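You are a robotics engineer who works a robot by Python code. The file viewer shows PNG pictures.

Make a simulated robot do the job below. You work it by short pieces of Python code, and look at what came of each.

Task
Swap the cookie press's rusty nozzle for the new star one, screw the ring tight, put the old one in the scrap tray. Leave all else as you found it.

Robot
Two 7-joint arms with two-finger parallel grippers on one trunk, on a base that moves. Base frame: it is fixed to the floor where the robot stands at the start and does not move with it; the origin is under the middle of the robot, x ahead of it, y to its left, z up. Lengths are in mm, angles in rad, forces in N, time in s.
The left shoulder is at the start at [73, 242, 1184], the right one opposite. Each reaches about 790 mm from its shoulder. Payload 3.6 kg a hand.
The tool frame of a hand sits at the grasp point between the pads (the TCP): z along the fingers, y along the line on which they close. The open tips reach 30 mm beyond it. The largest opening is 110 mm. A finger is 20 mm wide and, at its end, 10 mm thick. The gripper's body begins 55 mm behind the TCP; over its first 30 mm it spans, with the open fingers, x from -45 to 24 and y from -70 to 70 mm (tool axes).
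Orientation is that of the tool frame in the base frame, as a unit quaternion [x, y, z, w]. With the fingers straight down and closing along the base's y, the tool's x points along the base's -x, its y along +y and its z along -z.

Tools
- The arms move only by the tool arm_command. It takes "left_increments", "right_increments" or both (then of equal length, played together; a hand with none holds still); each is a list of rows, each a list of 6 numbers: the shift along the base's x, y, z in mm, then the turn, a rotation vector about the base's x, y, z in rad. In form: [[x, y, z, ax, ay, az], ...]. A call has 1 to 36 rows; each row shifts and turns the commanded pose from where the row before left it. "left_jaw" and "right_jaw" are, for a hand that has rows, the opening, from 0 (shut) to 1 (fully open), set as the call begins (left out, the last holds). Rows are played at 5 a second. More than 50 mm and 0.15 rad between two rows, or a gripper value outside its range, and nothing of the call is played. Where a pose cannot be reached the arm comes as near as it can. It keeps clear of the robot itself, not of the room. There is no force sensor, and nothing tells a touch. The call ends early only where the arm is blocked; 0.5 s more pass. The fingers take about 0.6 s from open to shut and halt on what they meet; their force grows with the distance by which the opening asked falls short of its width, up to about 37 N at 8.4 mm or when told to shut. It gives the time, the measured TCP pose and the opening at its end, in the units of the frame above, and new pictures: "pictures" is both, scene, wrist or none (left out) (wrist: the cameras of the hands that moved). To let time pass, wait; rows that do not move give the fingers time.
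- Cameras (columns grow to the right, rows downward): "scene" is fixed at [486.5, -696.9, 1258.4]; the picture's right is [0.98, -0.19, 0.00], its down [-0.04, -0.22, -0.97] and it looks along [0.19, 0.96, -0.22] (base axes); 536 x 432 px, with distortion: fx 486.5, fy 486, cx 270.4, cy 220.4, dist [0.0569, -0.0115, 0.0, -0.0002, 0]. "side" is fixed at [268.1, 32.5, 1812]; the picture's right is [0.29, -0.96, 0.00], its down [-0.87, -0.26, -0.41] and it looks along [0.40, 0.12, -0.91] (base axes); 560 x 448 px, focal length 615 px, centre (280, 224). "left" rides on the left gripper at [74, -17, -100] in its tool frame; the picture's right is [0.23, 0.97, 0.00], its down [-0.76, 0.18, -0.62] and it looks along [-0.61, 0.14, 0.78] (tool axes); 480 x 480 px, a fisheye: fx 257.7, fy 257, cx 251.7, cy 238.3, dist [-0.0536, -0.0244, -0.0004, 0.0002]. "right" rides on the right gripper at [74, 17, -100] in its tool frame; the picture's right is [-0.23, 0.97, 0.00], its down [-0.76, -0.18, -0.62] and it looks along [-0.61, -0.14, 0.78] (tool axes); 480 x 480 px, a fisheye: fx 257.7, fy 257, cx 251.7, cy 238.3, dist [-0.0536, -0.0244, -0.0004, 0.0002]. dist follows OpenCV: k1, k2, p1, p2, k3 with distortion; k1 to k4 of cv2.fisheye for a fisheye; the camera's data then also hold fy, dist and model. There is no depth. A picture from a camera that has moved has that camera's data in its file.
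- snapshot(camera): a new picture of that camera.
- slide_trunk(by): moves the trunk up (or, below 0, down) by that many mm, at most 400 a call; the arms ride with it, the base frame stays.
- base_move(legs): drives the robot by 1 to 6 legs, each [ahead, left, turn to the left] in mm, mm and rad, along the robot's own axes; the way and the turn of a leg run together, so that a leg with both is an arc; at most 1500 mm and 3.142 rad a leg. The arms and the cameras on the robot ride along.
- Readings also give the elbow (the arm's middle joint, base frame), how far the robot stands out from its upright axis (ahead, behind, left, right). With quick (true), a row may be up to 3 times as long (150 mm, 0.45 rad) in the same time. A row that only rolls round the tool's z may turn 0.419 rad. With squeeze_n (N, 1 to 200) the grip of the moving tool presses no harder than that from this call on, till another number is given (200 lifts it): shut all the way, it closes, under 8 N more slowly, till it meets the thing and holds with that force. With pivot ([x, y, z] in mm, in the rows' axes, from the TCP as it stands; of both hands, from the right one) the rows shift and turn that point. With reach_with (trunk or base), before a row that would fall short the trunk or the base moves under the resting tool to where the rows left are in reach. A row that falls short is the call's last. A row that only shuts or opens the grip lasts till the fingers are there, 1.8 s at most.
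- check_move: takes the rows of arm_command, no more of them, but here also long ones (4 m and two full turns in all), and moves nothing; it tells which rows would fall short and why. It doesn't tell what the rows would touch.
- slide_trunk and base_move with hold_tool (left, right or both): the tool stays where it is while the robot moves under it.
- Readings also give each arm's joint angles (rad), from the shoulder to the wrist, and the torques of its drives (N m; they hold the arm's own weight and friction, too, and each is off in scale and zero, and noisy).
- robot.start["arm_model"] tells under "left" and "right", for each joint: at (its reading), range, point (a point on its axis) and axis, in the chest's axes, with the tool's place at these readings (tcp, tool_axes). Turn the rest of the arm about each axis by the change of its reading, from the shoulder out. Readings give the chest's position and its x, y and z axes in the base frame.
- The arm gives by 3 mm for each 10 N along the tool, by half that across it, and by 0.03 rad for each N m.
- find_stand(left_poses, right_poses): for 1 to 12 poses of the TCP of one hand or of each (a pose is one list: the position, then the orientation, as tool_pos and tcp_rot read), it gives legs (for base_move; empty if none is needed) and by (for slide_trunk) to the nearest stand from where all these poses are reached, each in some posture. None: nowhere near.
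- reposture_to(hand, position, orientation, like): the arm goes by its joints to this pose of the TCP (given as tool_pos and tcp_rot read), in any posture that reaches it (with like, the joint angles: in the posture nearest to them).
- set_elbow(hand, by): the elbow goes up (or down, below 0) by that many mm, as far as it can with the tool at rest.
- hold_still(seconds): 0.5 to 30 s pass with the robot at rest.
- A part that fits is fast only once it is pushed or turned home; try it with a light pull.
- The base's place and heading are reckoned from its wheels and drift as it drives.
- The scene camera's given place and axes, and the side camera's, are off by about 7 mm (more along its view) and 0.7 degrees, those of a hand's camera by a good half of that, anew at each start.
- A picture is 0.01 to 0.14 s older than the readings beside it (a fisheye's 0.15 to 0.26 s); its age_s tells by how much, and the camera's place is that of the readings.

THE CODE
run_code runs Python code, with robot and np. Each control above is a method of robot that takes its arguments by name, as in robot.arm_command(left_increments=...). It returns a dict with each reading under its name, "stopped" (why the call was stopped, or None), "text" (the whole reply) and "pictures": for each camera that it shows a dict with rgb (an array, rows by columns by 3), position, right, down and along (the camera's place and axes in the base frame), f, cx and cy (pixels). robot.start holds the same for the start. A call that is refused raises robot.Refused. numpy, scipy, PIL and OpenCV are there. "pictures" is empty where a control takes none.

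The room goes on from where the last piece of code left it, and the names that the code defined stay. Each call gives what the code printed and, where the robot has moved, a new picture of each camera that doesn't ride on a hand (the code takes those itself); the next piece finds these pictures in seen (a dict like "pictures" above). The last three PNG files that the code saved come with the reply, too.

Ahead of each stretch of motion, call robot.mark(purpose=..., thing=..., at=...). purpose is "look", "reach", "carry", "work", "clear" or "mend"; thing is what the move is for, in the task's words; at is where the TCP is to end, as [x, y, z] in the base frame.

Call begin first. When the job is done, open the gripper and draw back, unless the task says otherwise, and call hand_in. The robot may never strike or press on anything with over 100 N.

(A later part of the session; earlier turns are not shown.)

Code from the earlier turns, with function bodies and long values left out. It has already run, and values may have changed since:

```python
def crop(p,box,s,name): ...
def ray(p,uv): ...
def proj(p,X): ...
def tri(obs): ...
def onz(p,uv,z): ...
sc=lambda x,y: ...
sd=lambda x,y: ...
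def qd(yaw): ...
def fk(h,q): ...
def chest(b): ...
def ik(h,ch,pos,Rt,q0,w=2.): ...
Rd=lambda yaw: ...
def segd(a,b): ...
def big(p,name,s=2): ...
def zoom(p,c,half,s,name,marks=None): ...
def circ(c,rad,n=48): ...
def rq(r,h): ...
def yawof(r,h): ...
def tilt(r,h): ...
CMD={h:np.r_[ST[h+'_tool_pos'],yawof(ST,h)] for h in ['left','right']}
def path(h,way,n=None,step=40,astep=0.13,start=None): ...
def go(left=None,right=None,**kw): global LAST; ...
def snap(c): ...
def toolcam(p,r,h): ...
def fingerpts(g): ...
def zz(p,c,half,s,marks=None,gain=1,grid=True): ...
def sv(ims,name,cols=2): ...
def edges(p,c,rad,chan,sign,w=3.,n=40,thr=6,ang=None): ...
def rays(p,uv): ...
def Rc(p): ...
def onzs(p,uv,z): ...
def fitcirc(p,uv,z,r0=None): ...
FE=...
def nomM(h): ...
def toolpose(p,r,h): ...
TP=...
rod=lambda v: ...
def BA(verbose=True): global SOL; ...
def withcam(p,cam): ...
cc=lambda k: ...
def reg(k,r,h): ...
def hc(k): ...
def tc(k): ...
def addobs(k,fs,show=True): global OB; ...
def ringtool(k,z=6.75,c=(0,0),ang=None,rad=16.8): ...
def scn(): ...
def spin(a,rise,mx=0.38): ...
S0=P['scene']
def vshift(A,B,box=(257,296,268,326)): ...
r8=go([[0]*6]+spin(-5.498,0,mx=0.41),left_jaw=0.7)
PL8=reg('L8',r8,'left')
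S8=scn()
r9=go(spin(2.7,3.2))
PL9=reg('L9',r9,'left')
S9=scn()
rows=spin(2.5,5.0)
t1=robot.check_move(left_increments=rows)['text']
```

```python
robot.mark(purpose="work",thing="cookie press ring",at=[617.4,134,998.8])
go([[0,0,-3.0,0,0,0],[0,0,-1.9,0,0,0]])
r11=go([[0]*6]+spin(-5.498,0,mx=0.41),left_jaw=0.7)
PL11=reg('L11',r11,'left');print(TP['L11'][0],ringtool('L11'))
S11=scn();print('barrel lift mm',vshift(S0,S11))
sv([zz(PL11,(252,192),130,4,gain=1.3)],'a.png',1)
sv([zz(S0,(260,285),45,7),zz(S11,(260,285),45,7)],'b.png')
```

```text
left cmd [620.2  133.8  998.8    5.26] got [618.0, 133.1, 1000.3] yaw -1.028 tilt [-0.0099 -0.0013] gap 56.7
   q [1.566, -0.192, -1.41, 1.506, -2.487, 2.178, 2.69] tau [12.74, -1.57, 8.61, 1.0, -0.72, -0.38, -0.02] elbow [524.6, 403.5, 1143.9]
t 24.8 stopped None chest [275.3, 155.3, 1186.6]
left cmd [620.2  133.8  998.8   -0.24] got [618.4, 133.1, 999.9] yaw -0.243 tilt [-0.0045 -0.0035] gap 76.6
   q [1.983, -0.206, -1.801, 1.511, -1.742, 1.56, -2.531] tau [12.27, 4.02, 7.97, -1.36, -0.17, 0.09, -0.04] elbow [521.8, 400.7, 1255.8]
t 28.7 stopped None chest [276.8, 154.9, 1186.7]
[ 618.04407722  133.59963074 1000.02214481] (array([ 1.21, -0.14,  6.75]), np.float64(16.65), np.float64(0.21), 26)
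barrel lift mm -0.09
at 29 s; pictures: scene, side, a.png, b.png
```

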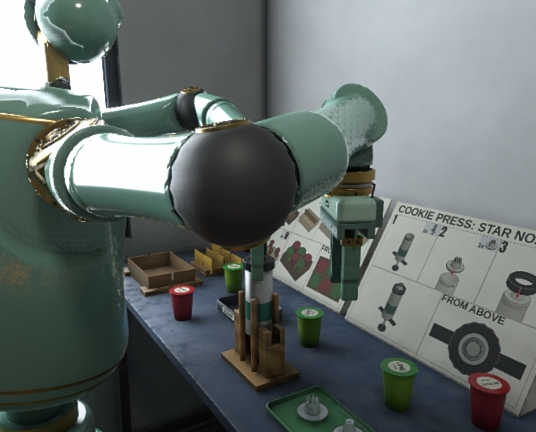

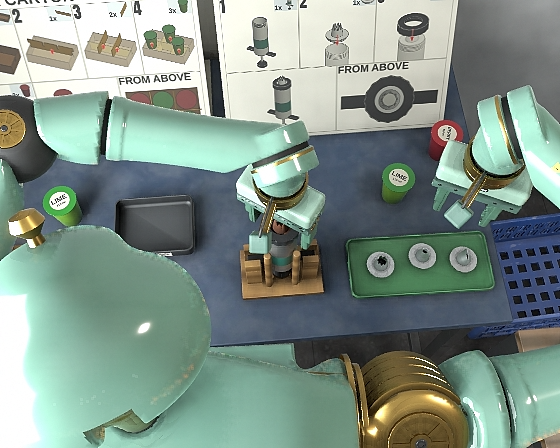

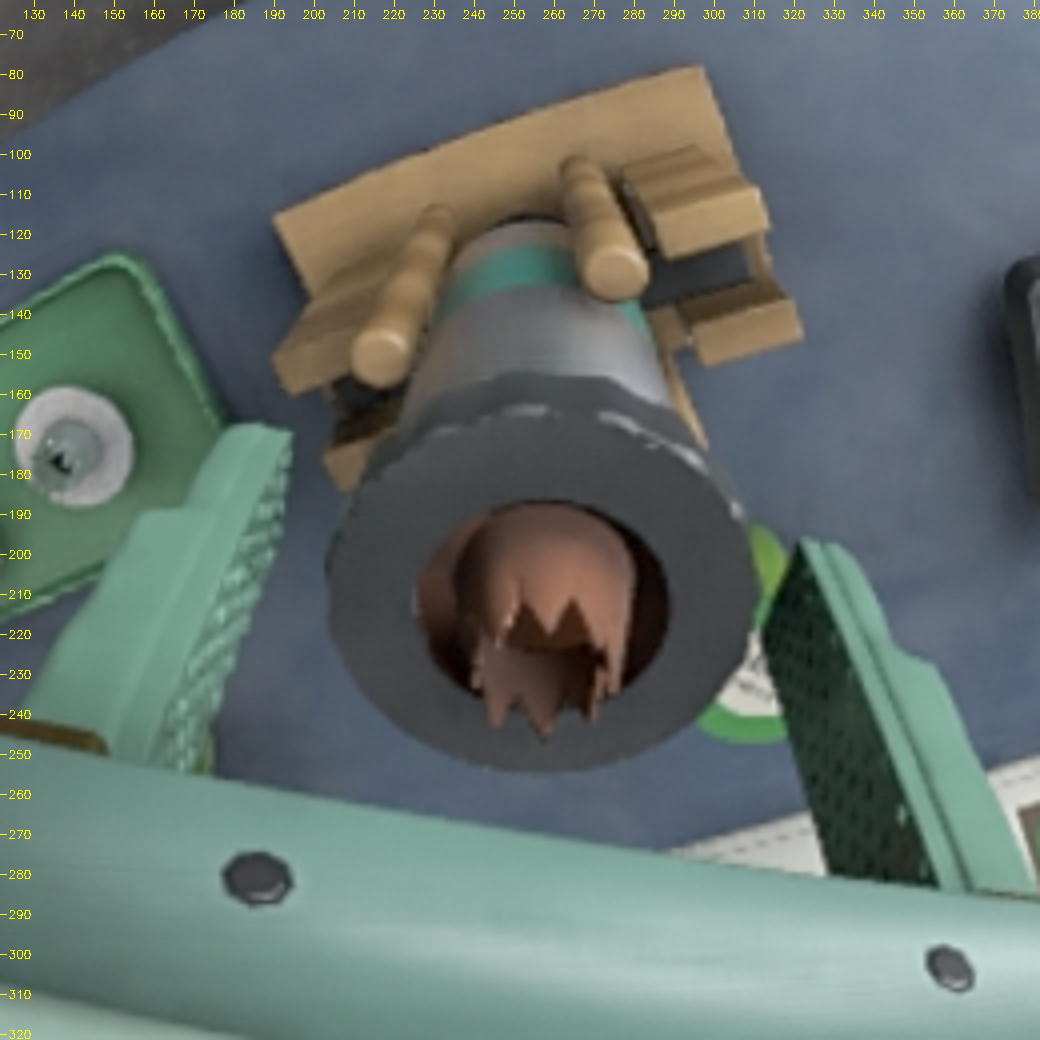

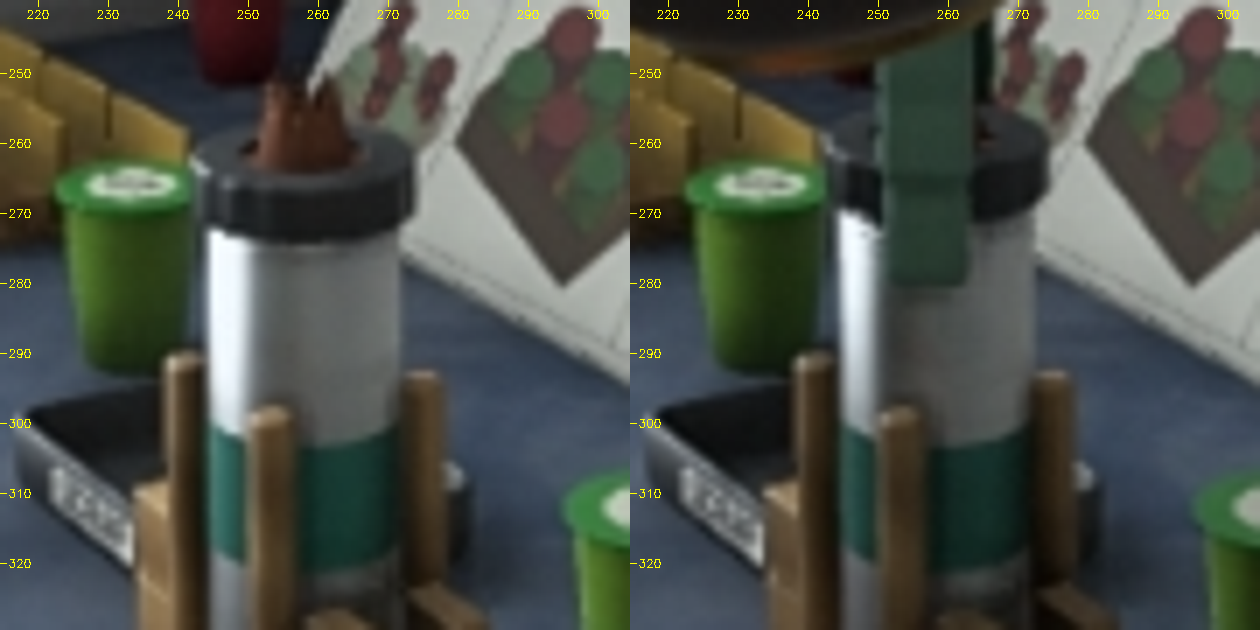

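```python
robot.mark(purpose="work",thing="cookie press ring",at=[617.4,134,1002])
go([[0,0,-1.3,0,0,0],[0]*6,[0]*6],left_jaw=0)
r12=go(spin(2.8,4.6))
PL12=reg('L12',r12,'left');print(TP['L12'][0],ringtool('L12'))
S12=scn();print('barrel lift mm',vshift(S0,S12))
sv([zz(PL12,(252,192),130,4,gain=1.3)],'a.png',1)
sv([zz(S0,(260,285),45,7),zz(S12,(260,285),45,7)],'b.png')
```

```text
left cmd [620.2  133.8  997.5   -0.24] got [616.2, 132.3, 1000.0] yaw -0.245 tilt [-0.0045 -0.0035] gap 56.7
   q [1.984, -0.209, -1.799, 1.51, -1.744, 1.56, -2.531] tau [11.03, 3.05, 6.64, -0.94, 0.09, 0.2, -0.06] elbow [520.8, 396.6, 1259.0]
t 29.7 stopped None chest [276.6, 154.7, 1186.7]
left cmd [ 620.2   133.8  1002.1     2.56] got [616.0, 132.7, 1002.0] yaw 2.558 tilt [-0.0052  0.0036] gap 56.7
   q [1.836, -0.188, -1.66, 1.506, -1.995, 1.778, 0.213] tau [13.33, 1.79, 10.28, -1.54, -0.98, -0.7, 0.01] elbow [526.5, 406.8, 1217.1]
t 31.9 stopped None chest [274.7, 155.1, 1188.1]
[ 616.82414733  133.00008818 1001.86525981] (array([0.94, 0.17, 6.75]), np.float64(16.69), np.float64(0.2), 29)
barrel lift mm 0.37
at 32 s; pictures: scene, side, a.png, b.png
```

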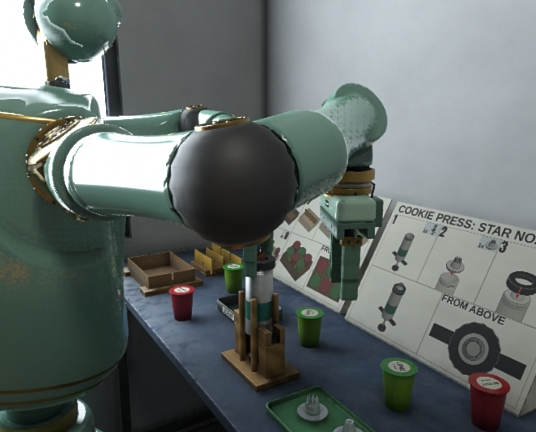

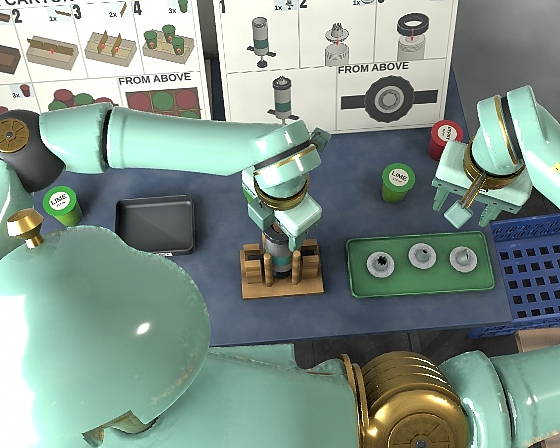

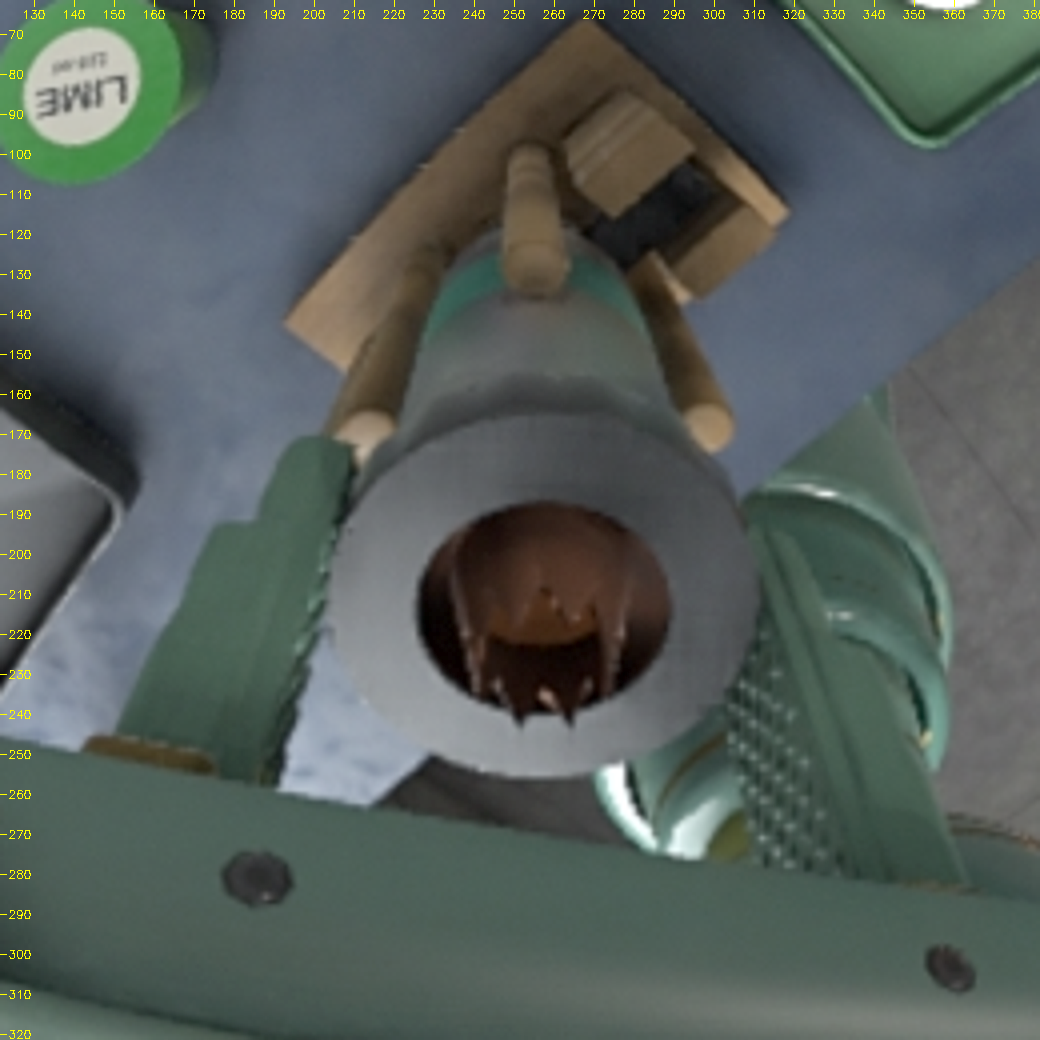

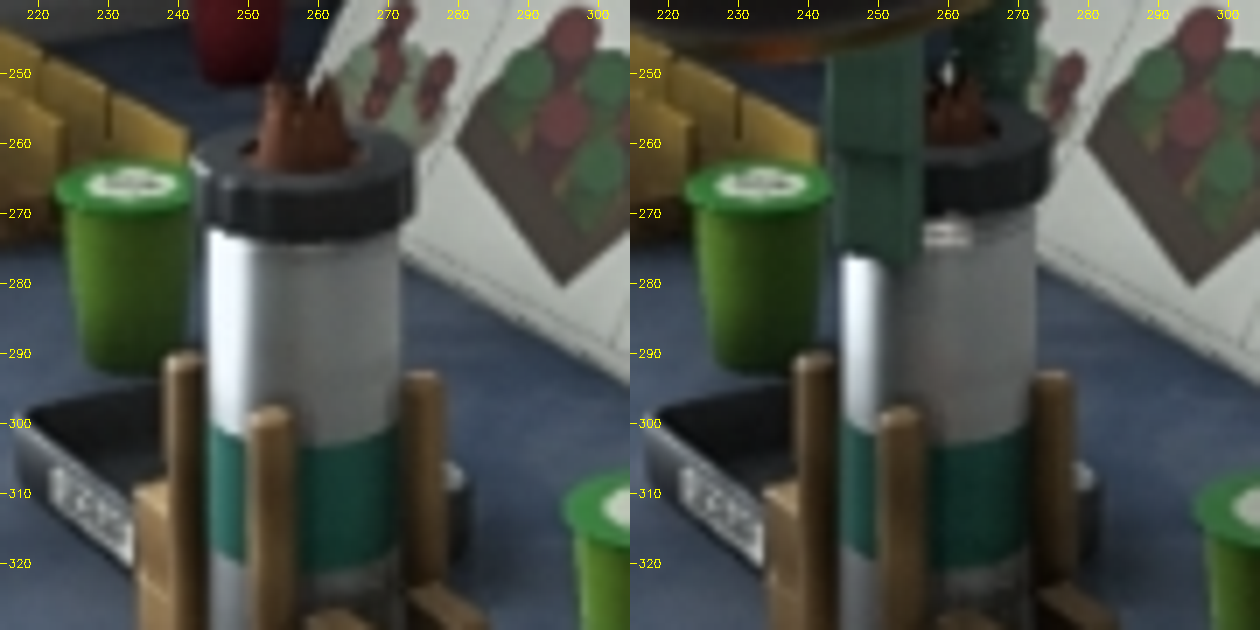

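```python
rows=spin(2.5,4.2)
t1=robot.check_move(left_increments=rows)['text'];print(t1)
if 'short' not in t1:
    robot.mark(purpose="work",thing="cookie press ring",at=[617.4,134,1006])
    r13=go(rows)
    PL13=reg('L13',r13,'left');print(TP['L13'][0],ringtool('L13'))
    S13=scn();print('barrel lift mm',vshift(S0,S13))
    sv([zz(PL13,(252,192),130,4,gain=1.3)],'a.png',1)
    sv([zz(S0,(260,285),45,7),zz(S13,(260,285),45,7)],'b.png')
```

```text
every row is in reach
left cmd [ 620.2   133.8  1006.3     5.06] got [618.7, 133.3, 1006.4] yaw -1.228 tilt [-0.0072  0.0002] gap 56.7
   q [1.616, -0.19, -1.438, 1.504, -2.409, 2.129, 2.527] tau [13.81, -1.58, 9.89, 0.0, -0.92, -0.44, -0.05] elbow [528.8, 402.2, 1160.0]
t 33.8 stopped None chest [274.8, 154.8, 1188.4]
[ 618.08200989  133.32288184 1006.36675625] (array([ 1.3 , -0.12,  6.75]), np.float64(16.64), np.float64(0.18), 28)
barrel lift mm 5.02
at 34 s; pictures: scene, side, a.png, b.png
```

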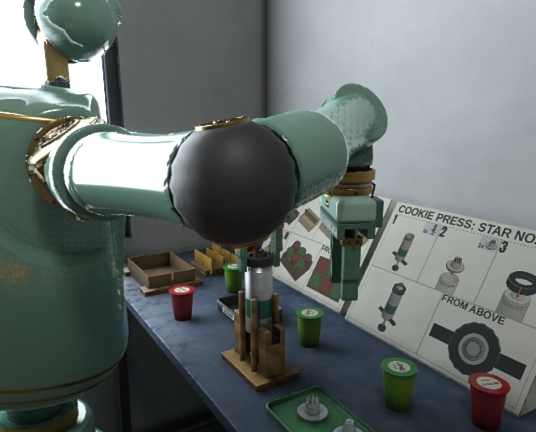

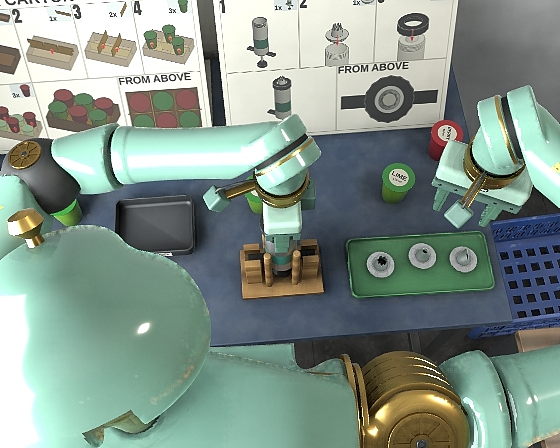

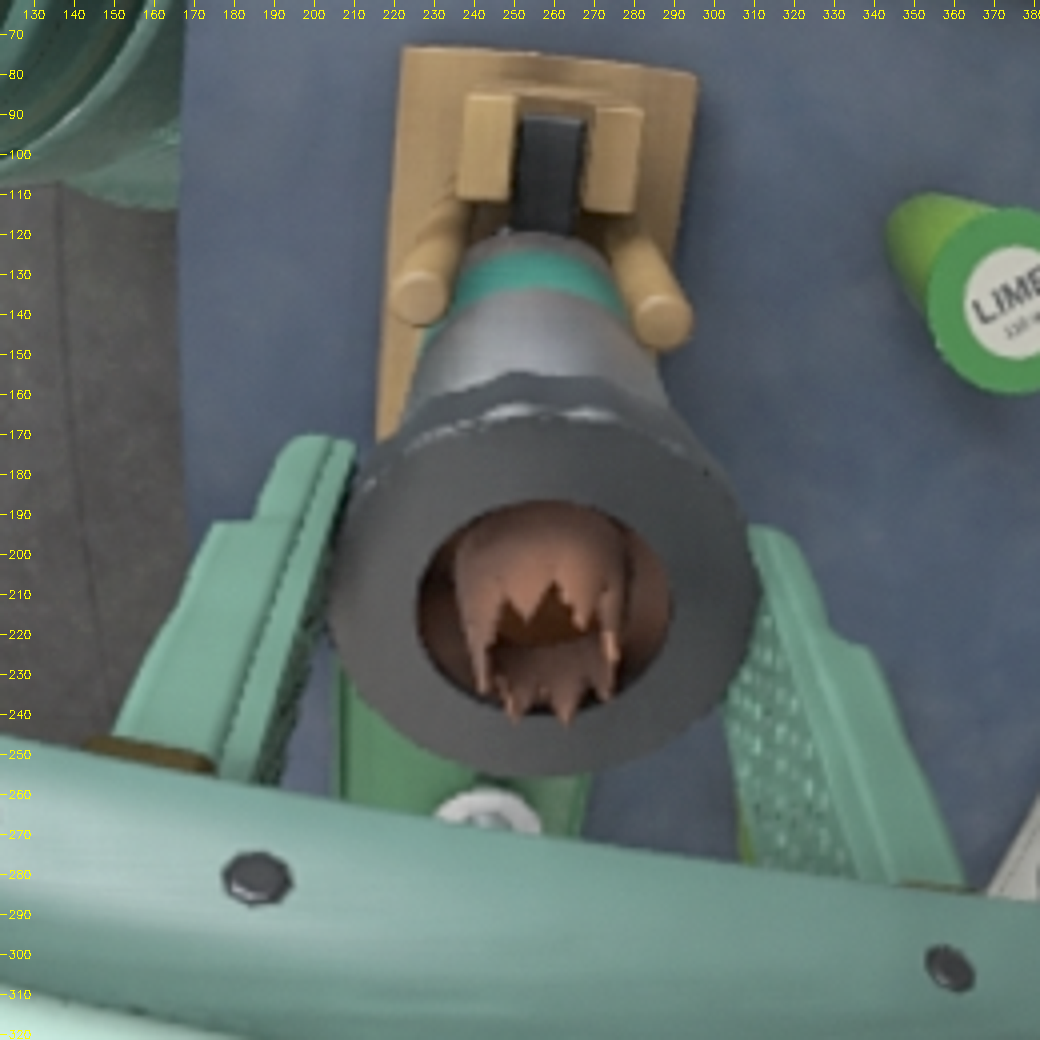

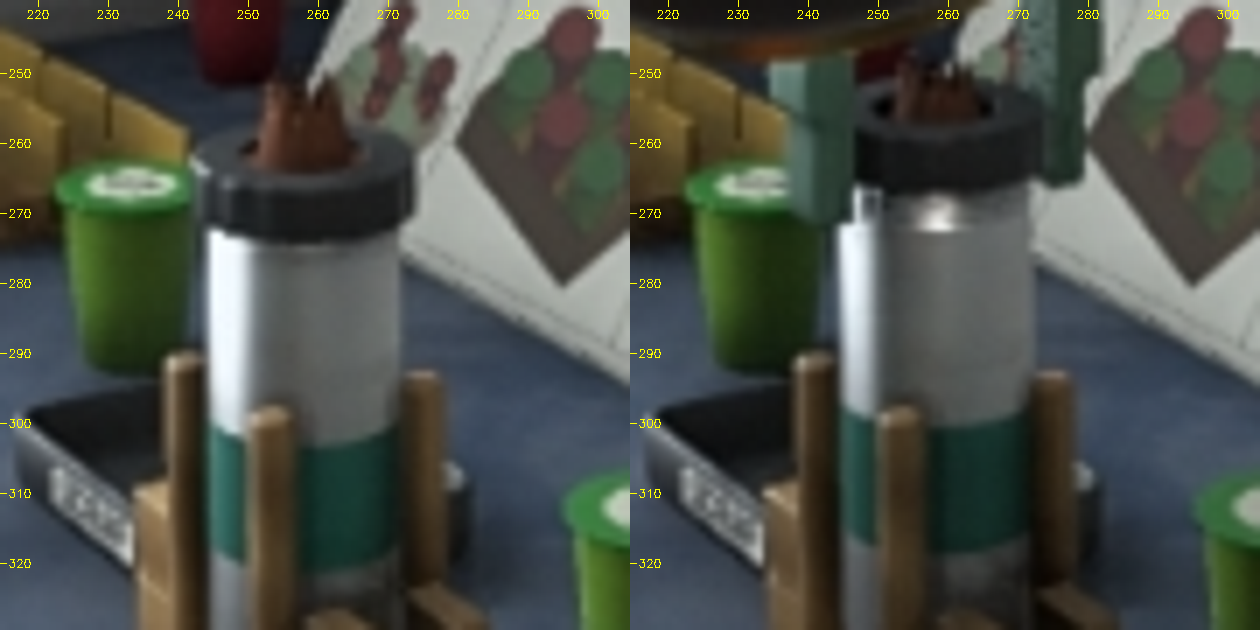

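```python
robot.mark(purpose="work",thing="cookie press ring",at=[617.4,134,1001])
go([[0,0,-3.8,0,0,0],[0,0,-2.4,0,0,0]])
r14=go([[0]*6]+spin(-5.498,0,mx=0.41),left_jaw=0.7)
PL14=reg('L14',r14,'left');print(TP['L14'][0],ringtool('L14'))
S14=scn();print('barrel lift mm',vshift(S0,S14))
sv([zz(PL14,(252,192),130,4,gain=1.3)],'a.png',1)
sv([zz(S0,(260,285),45,7),zz(S14,(260,285),45,7)],'b.png')
```

```text
left cmd [ 620.2   133.8  1000.1     5.06] got [616.8, 132.6, 1003.1] yaw -1.225 tilt [-0.0061  0.0018] gap 56.7
   q [1.607, -0.19, -1.443, 1.506, -2.414, 2.122, 2.532] tau [12.31, -0.7, 7.06, -0.05, -0.76, -0.27, -0.05] elbow [525.7, 403.3, 1158.2]
t 34.3 stopped None chest [274.5, 154.6, 1188.5]
left cmd [ 620.2   133.8  1000.1    -0.44] got [617.0, 134.2, 1001.5] yaw -0.446 tilt [-0.0004 -0.002 ] gap 76.9
   q [2.016, -0.208, -1.813, 1.52, -1.705, 1.538, -2.724] tau [11.82, 4.34, 7.48, -1.62, -0.07, 0.06, 0.01] elbow [517.8, 398.6, 1261.5]
t 38.2 stopped None chest [277.2, 156.0, 1183.8]
[ 616.84179478  134.2682855  1002.42717311] (array([ 0.56, -1.04,  6.75]), np.float64(16.73), np.float64(0.18), 23)
barrel lift mm -0.0
at 38 s; pictures: scene, side, a.png, b.png
```

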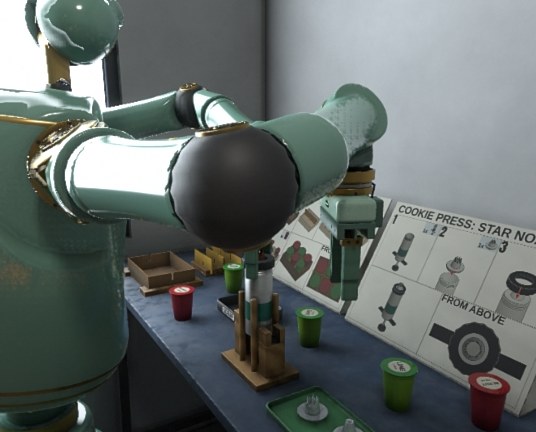

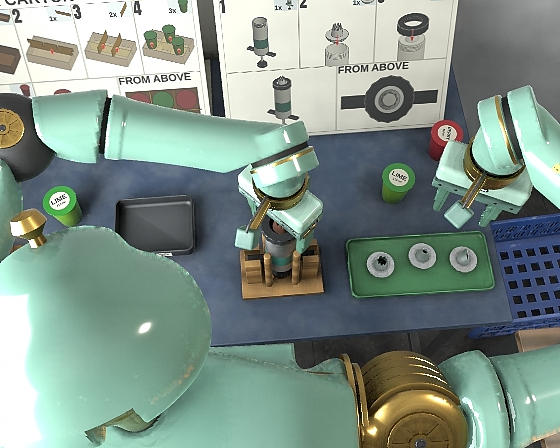

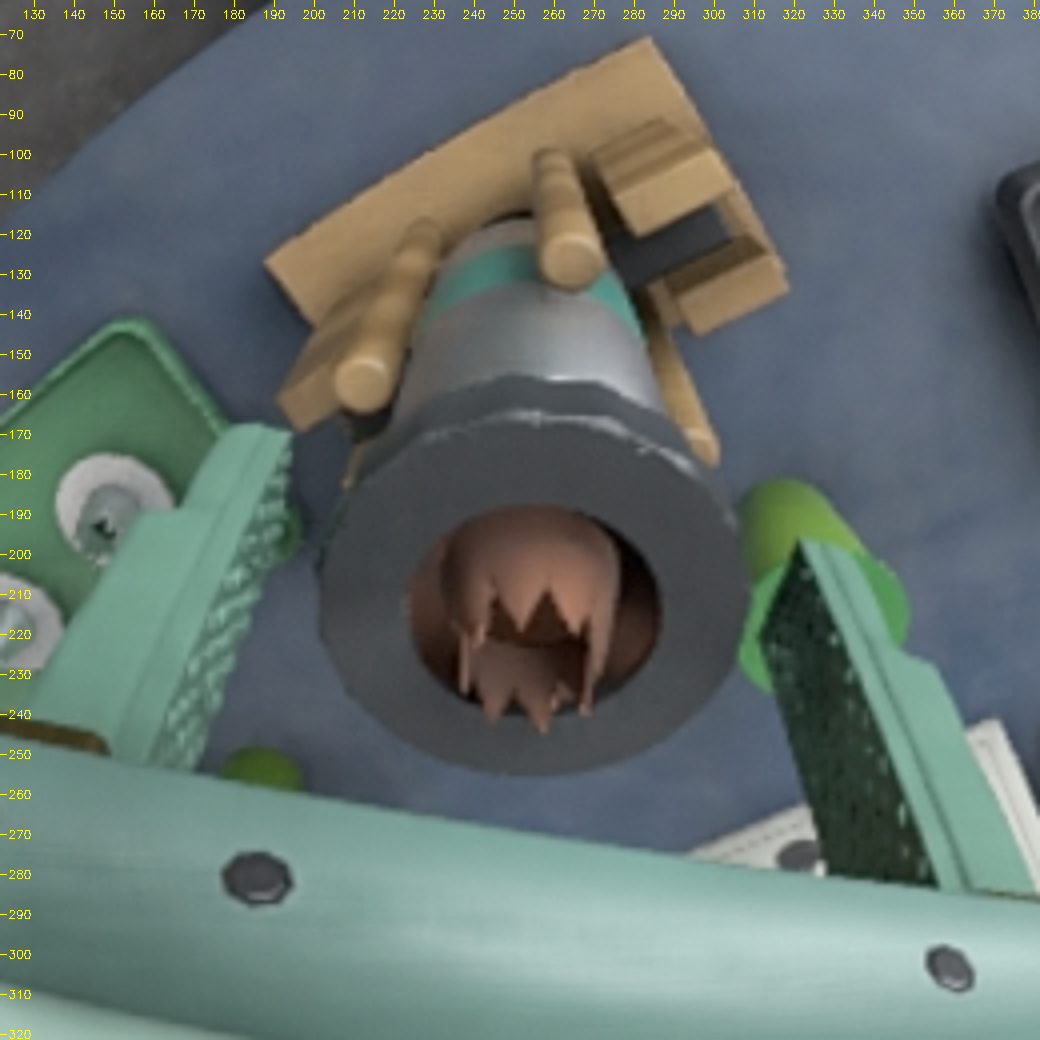

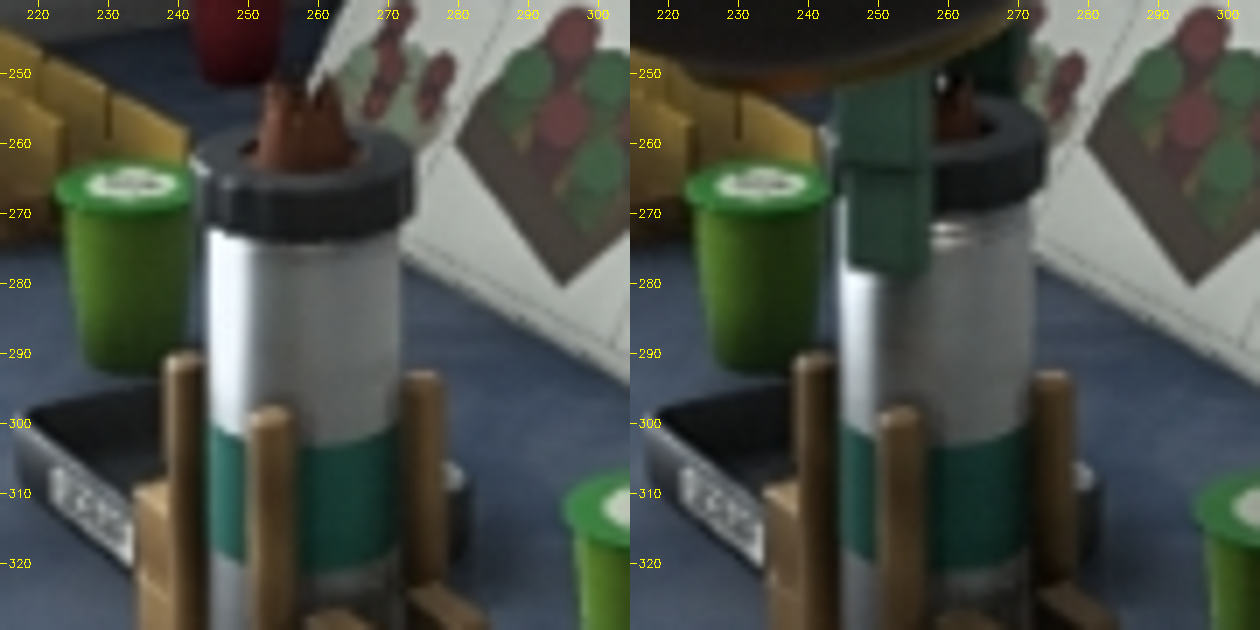

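```python
robot.mark(purpose="work",thing="cookie press ring",at=[617.4,134,1005.5])
go([[0,-0.5,0,0,0,0],[0]*6,[0]*6],left_jaw=0)
r15=go(spin(3.1,5.6))
PL15=reg('L15',r15,'left');print(TP['L15'][0],ringtool('L15'))
S15=scn();print('barrel lift mm',vshift(S0,S15))
sv([zz(PL15,(252,192),130,4,gain=1.3)],'a.png',1)
sv([zz(S0,(260,285),45,7),zz(S15,(260,285),45,7)],'b.png')
```

```text
left cmd [ 620.2   133.3  1000.1    -0.44] got [616.7, 133.3, 1001.6] yaw -0.444 tilt [-0.0028 -0.0035] gap 56.7
   q [2.016, -0.208, -1.812, 1.515, -1.702, 1.539, -2.728] tau [11.64, 4.19, 7.78, -1.37, -0.23, -0.15, -0.06] elbow [519.0, 397.7, 1259.5]
t 39.2 stopped None chest [277.1, 156.0, 1183.8]
left cmd [ 620.2   133.3  1005.7     2.66] got [617.9, 131.9, 1007.6] yaw 2.659 tilt [0.0014 0.0058] gap 56.7
   q [1.843, -0.187, -1.658, 1.508, -1.993, 1.777, 0.312] tau [12.75, 1.0, 8.31, -0.77, 0.02, 0.04, -0.1] elbow [523.7, 403.8, 1223.4]
t 41.7 stopped None chest [274.8, 154.8, 1188.4]
[ 617.60345199  132.2567117  1006.67159373] (array([-0.97,  0.11,  6.75]), np.float64(16.79), np.float64(0.23), 28)
barrel lift mm -0.09
at 42 s; pictures: scene, side, a.png, b.png
```

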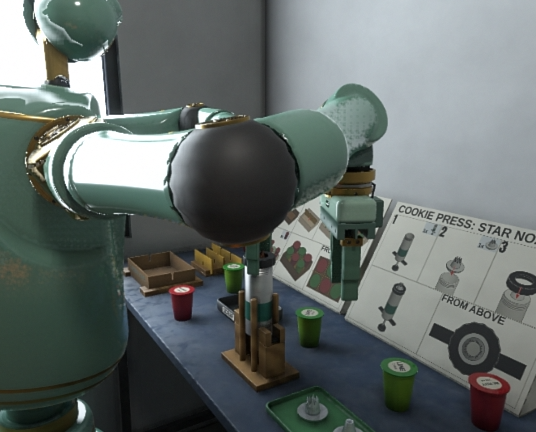

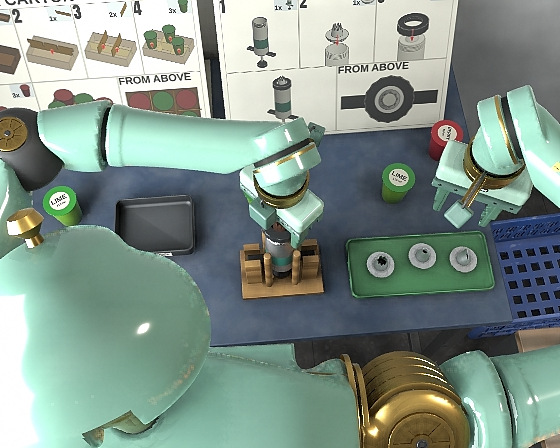

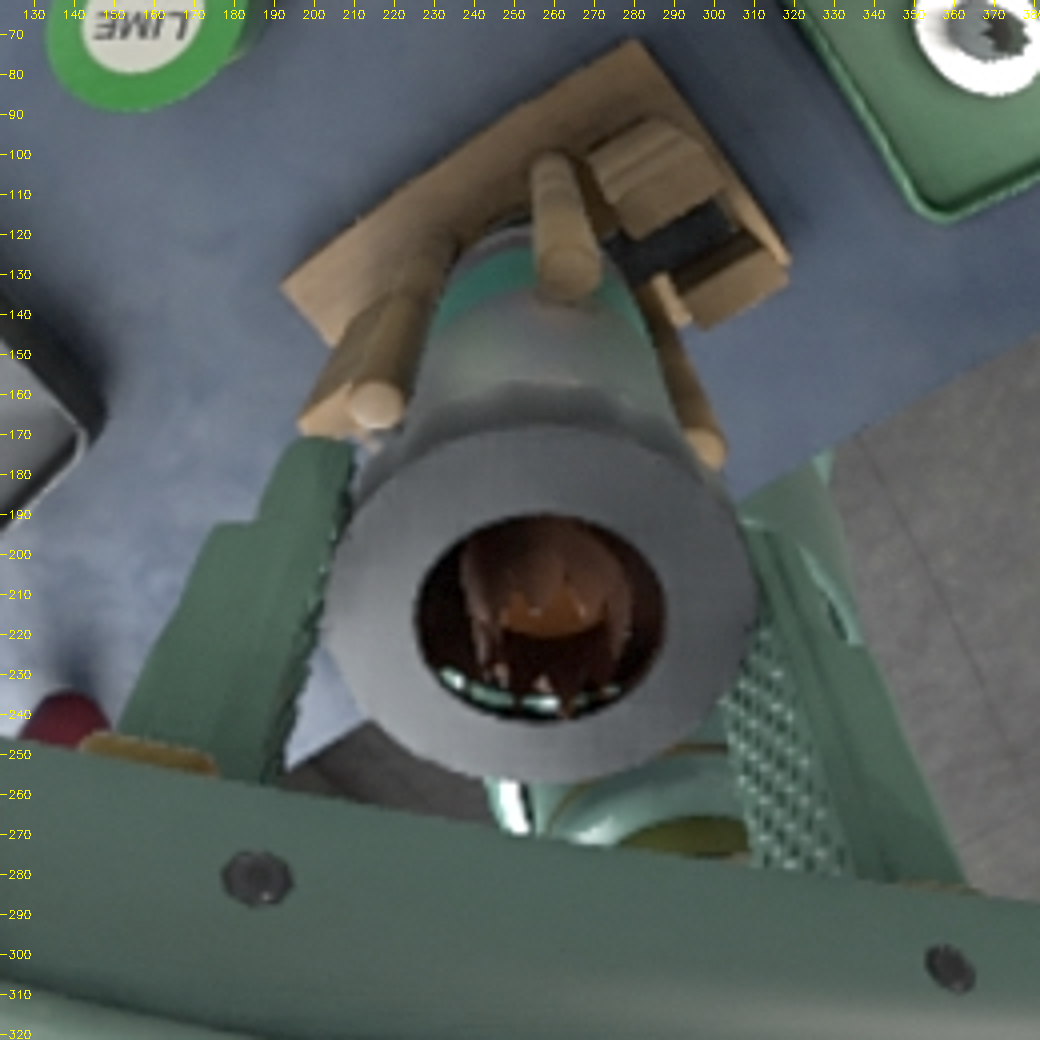

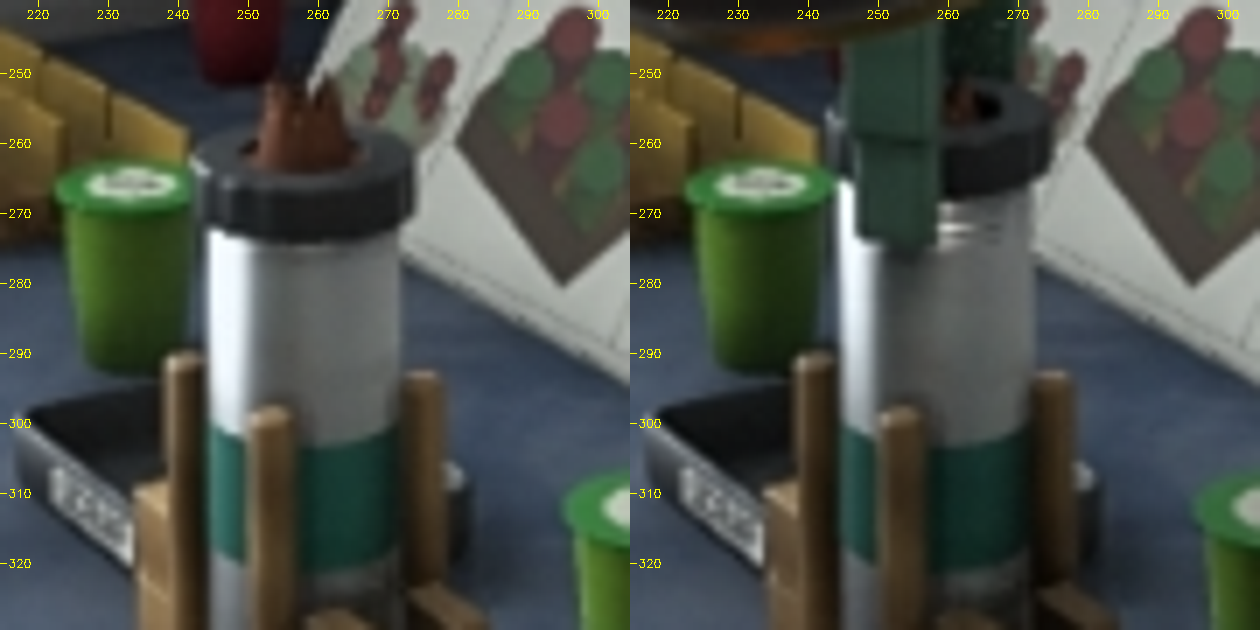

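```python
RINGOFF=CMD['left'].copy()
c0=CMD['left'].copy()
lr=[[0,0,8,0,0,0],[0,0,16,0,0,0],[0,0,22,0,0,0]]
st=c0+[0,0,46,0]
lr+=path('left',[[605,190,1082,3.0],[555,370,1100,3.85],[490,545,1095,4.6]],start=st,astep=.14)
n=len(lr)
rr=path('right',[[660,10,1085,0.05],[620,132.5,1075,0.2]],n=9)
rr=[[0]*6]*(n-9)+rr
print(n)
t1=robot.check_move(left_increments=lr,right_increments=rr)['text'];print(t1)
Lp=c0[:3]+np.cumsum(np.array(lr)[:,:3],0);Rp=CMD['right'][:3]+np.cumsum(np.array(rr)[:,:3],0)
print(np.linalg.norm(Lp-Rp,axis=1).round())
```

```text
18
every row is in reach
[257. 255. 255. 267. 290. 316. 345. 375. 407. 421. 424. 424. 424. 425. 427. 430. 432. 433.]
at 42 s; pictures: scene, side
```

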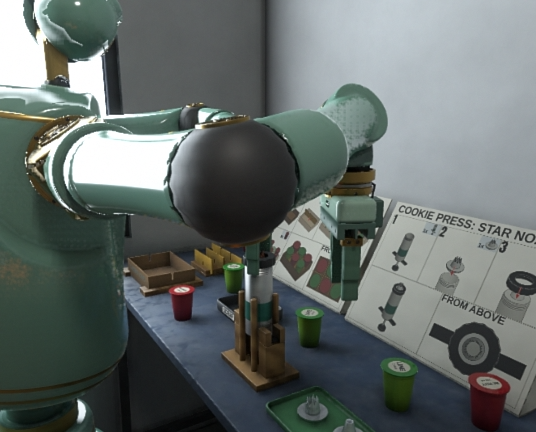

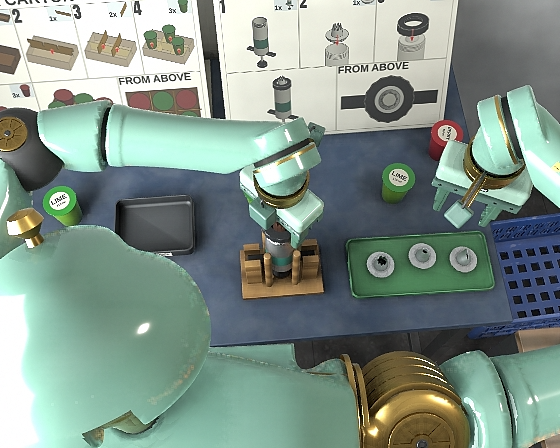

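```python
rr=[[0]*6]*(n-9)+path('right',[[660,10,1068,0.05],[620,132.5,1060,0.2]],n=9)
robot.mark(purpose="carry",thing="cookie press ring",at=[490,545,1095])
r16=go(lr,rr,right_jaw=0.45)
PR16=reg('R16',r16,'right');PL16=reg('L16',r16,'left');print(TP['R16'][0],ringtool('L16'))
S16=scn();print('barrel lift mm',vshift(S0,S16))
c=np.array([617.4,134,983])
sv([zz(PR16,proj(hc('R16'),c)[0],60,9,proj(hc('R16'),circ(c,24.3)),gain=1.2)],'a.png',1)
sv([zz(S0,(260,285),45,7),zz(S16,(260,285),45,7)],'b.png');big(PL16,'c.png')
```

```text
left cmd [ 490.   545.  1095.     4.6] got [487.0, 544.3, 1095.6] yaw -1.684 tilt [-0.0056  0.0003] gap 56.7
   q [1.993, 1.197, -1.524, 2.18, -2.086, 2.203, 1.354] tau [8.84, -3.49, 7.44, -1.03, -0.08, 0.05, -0.08] elbow [252.1, 699.2, 1225.2]
right cmd [ 620.   132.5 1060.     0.2] got [619.3, 132.5, 1059.7] yaw 0.198 tilt [-0.0044  0.0036] gap 49.0
   q [2.11, 0.689, -1.766, 2.208, -1.822, 1.73, -2.065] tau [14.04, 0.14, 4.61, -2.16, 0.21, 0.11, -0.14] elbow [658.7, -151.4, 1280.1]
t 46.3 stopped None chest [275.4, 154.8, 1187.0]
[ 619.29688925  132.61474683 1059.17737621] (array([-0.04, -2.7 ,  6.75]), np.float64(14.48), np.float64(0.14), 12)
barrel lift mm -0.0
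at 46 s; pictures: scene, side, a.png, b.png, c.png
```

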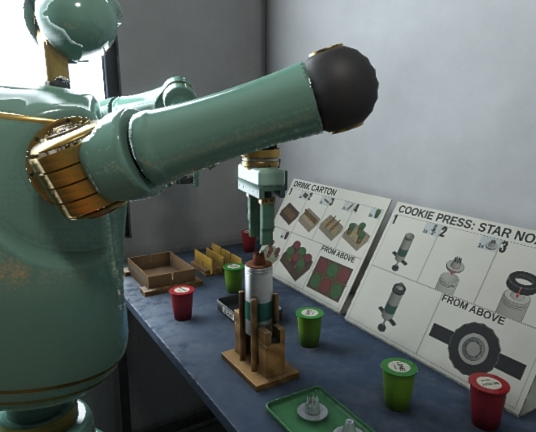

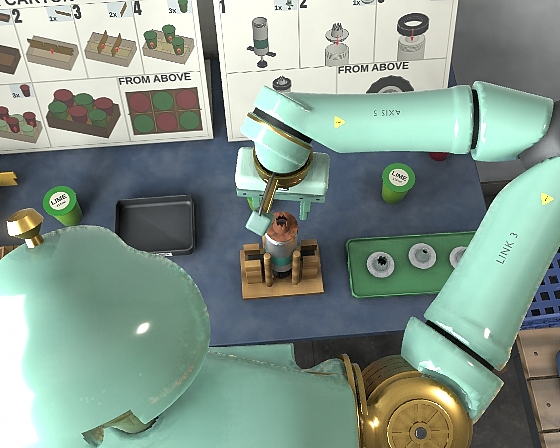

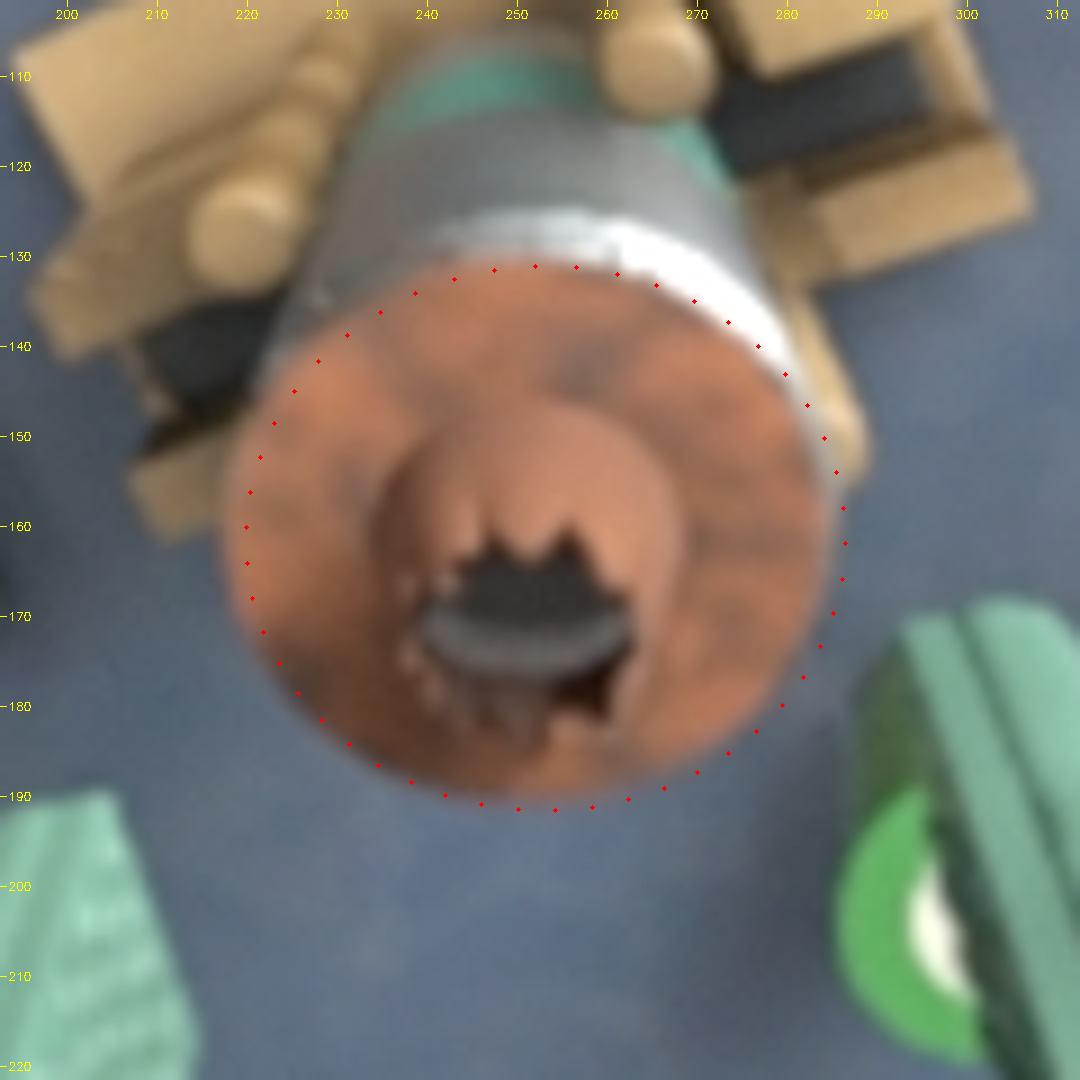

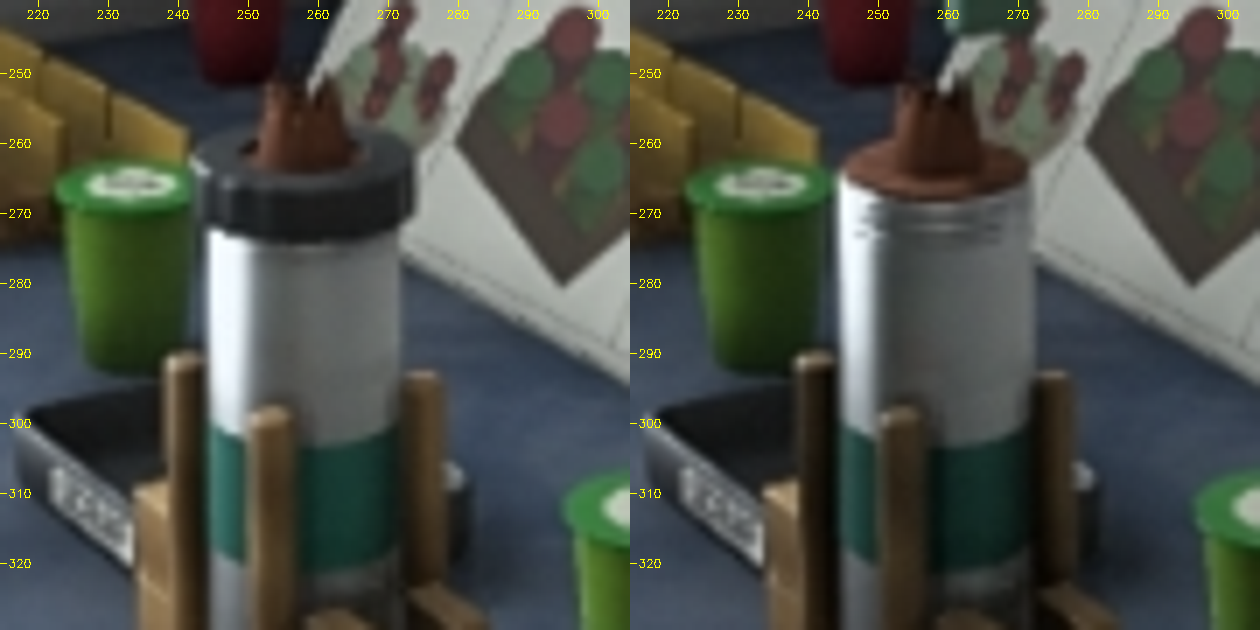

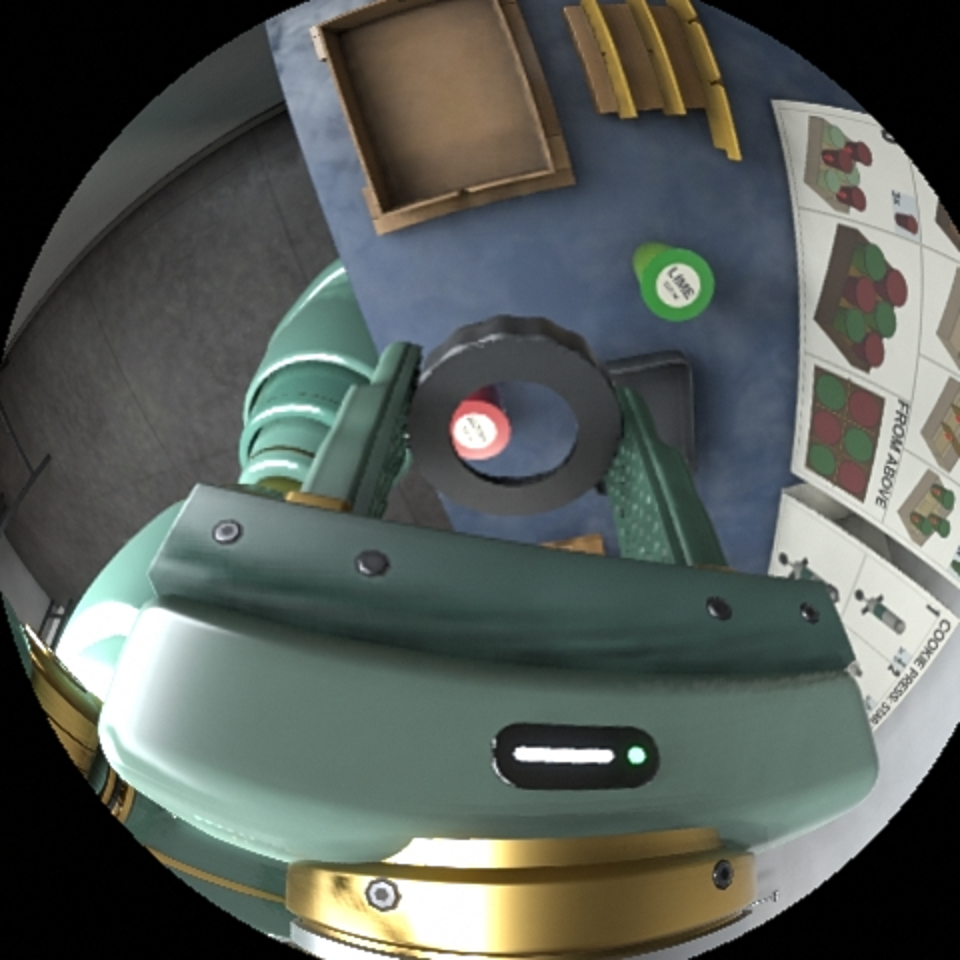

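```python
KEEP=['L0','R0','L1','R1','L2','R2','L3','R16','L6','L16','L7']
TPALL=dict(TP)
ims=addobs('R16',['star','round','lime1','berry','lime3'])+addobs('L6',['star','lime1'])+addobs('L16',['lime3','berry'])+addobs('L7',['lime1'])
FE['old']=(983,24.4,[1,-.5,-.5],1,{})
SOL['old']=np.array([616.5,132.5,983,24.4])
ims+=addobs('R16',['old'])
p=withcam(seen['side'],SOL['C']['D']);c=np.array([616.5,132.5,983])
sv(ims,'a.png',4)
```

```text
star R16 [-1.7 -1.2  0. ] 24.5 0.22 40
round R16 [-1.7 -1.3  0. ] 24.5 0.26 40
lime1 R16 [-2.2  3.   0. ] 21.6 0.22 14
berry R16 [-1.  -0.5  0. ] 18.0 0.2 36
lime3 R16 [-1.  -0.8  0. ] 17.9 0.25 40
star L6 [15.8  4.3  0. ] 24.6 0.16 40
lime1 L6 [-1.2  0.3  0. ] 16.9 0.64 18
lime3 L16 [-1.1 -1.8  0. ] 17.5 0.1 40
berry L16 [-1.8 -2.   0. ] 17.5 0.3 40
lime1 L7 [-0.8 -0.3  0. ] 17.5 0.16 40
old R16 [ 0.2 -0.   0. ] 24.3 0.17 40
at 46 s; pictures: a.png
```

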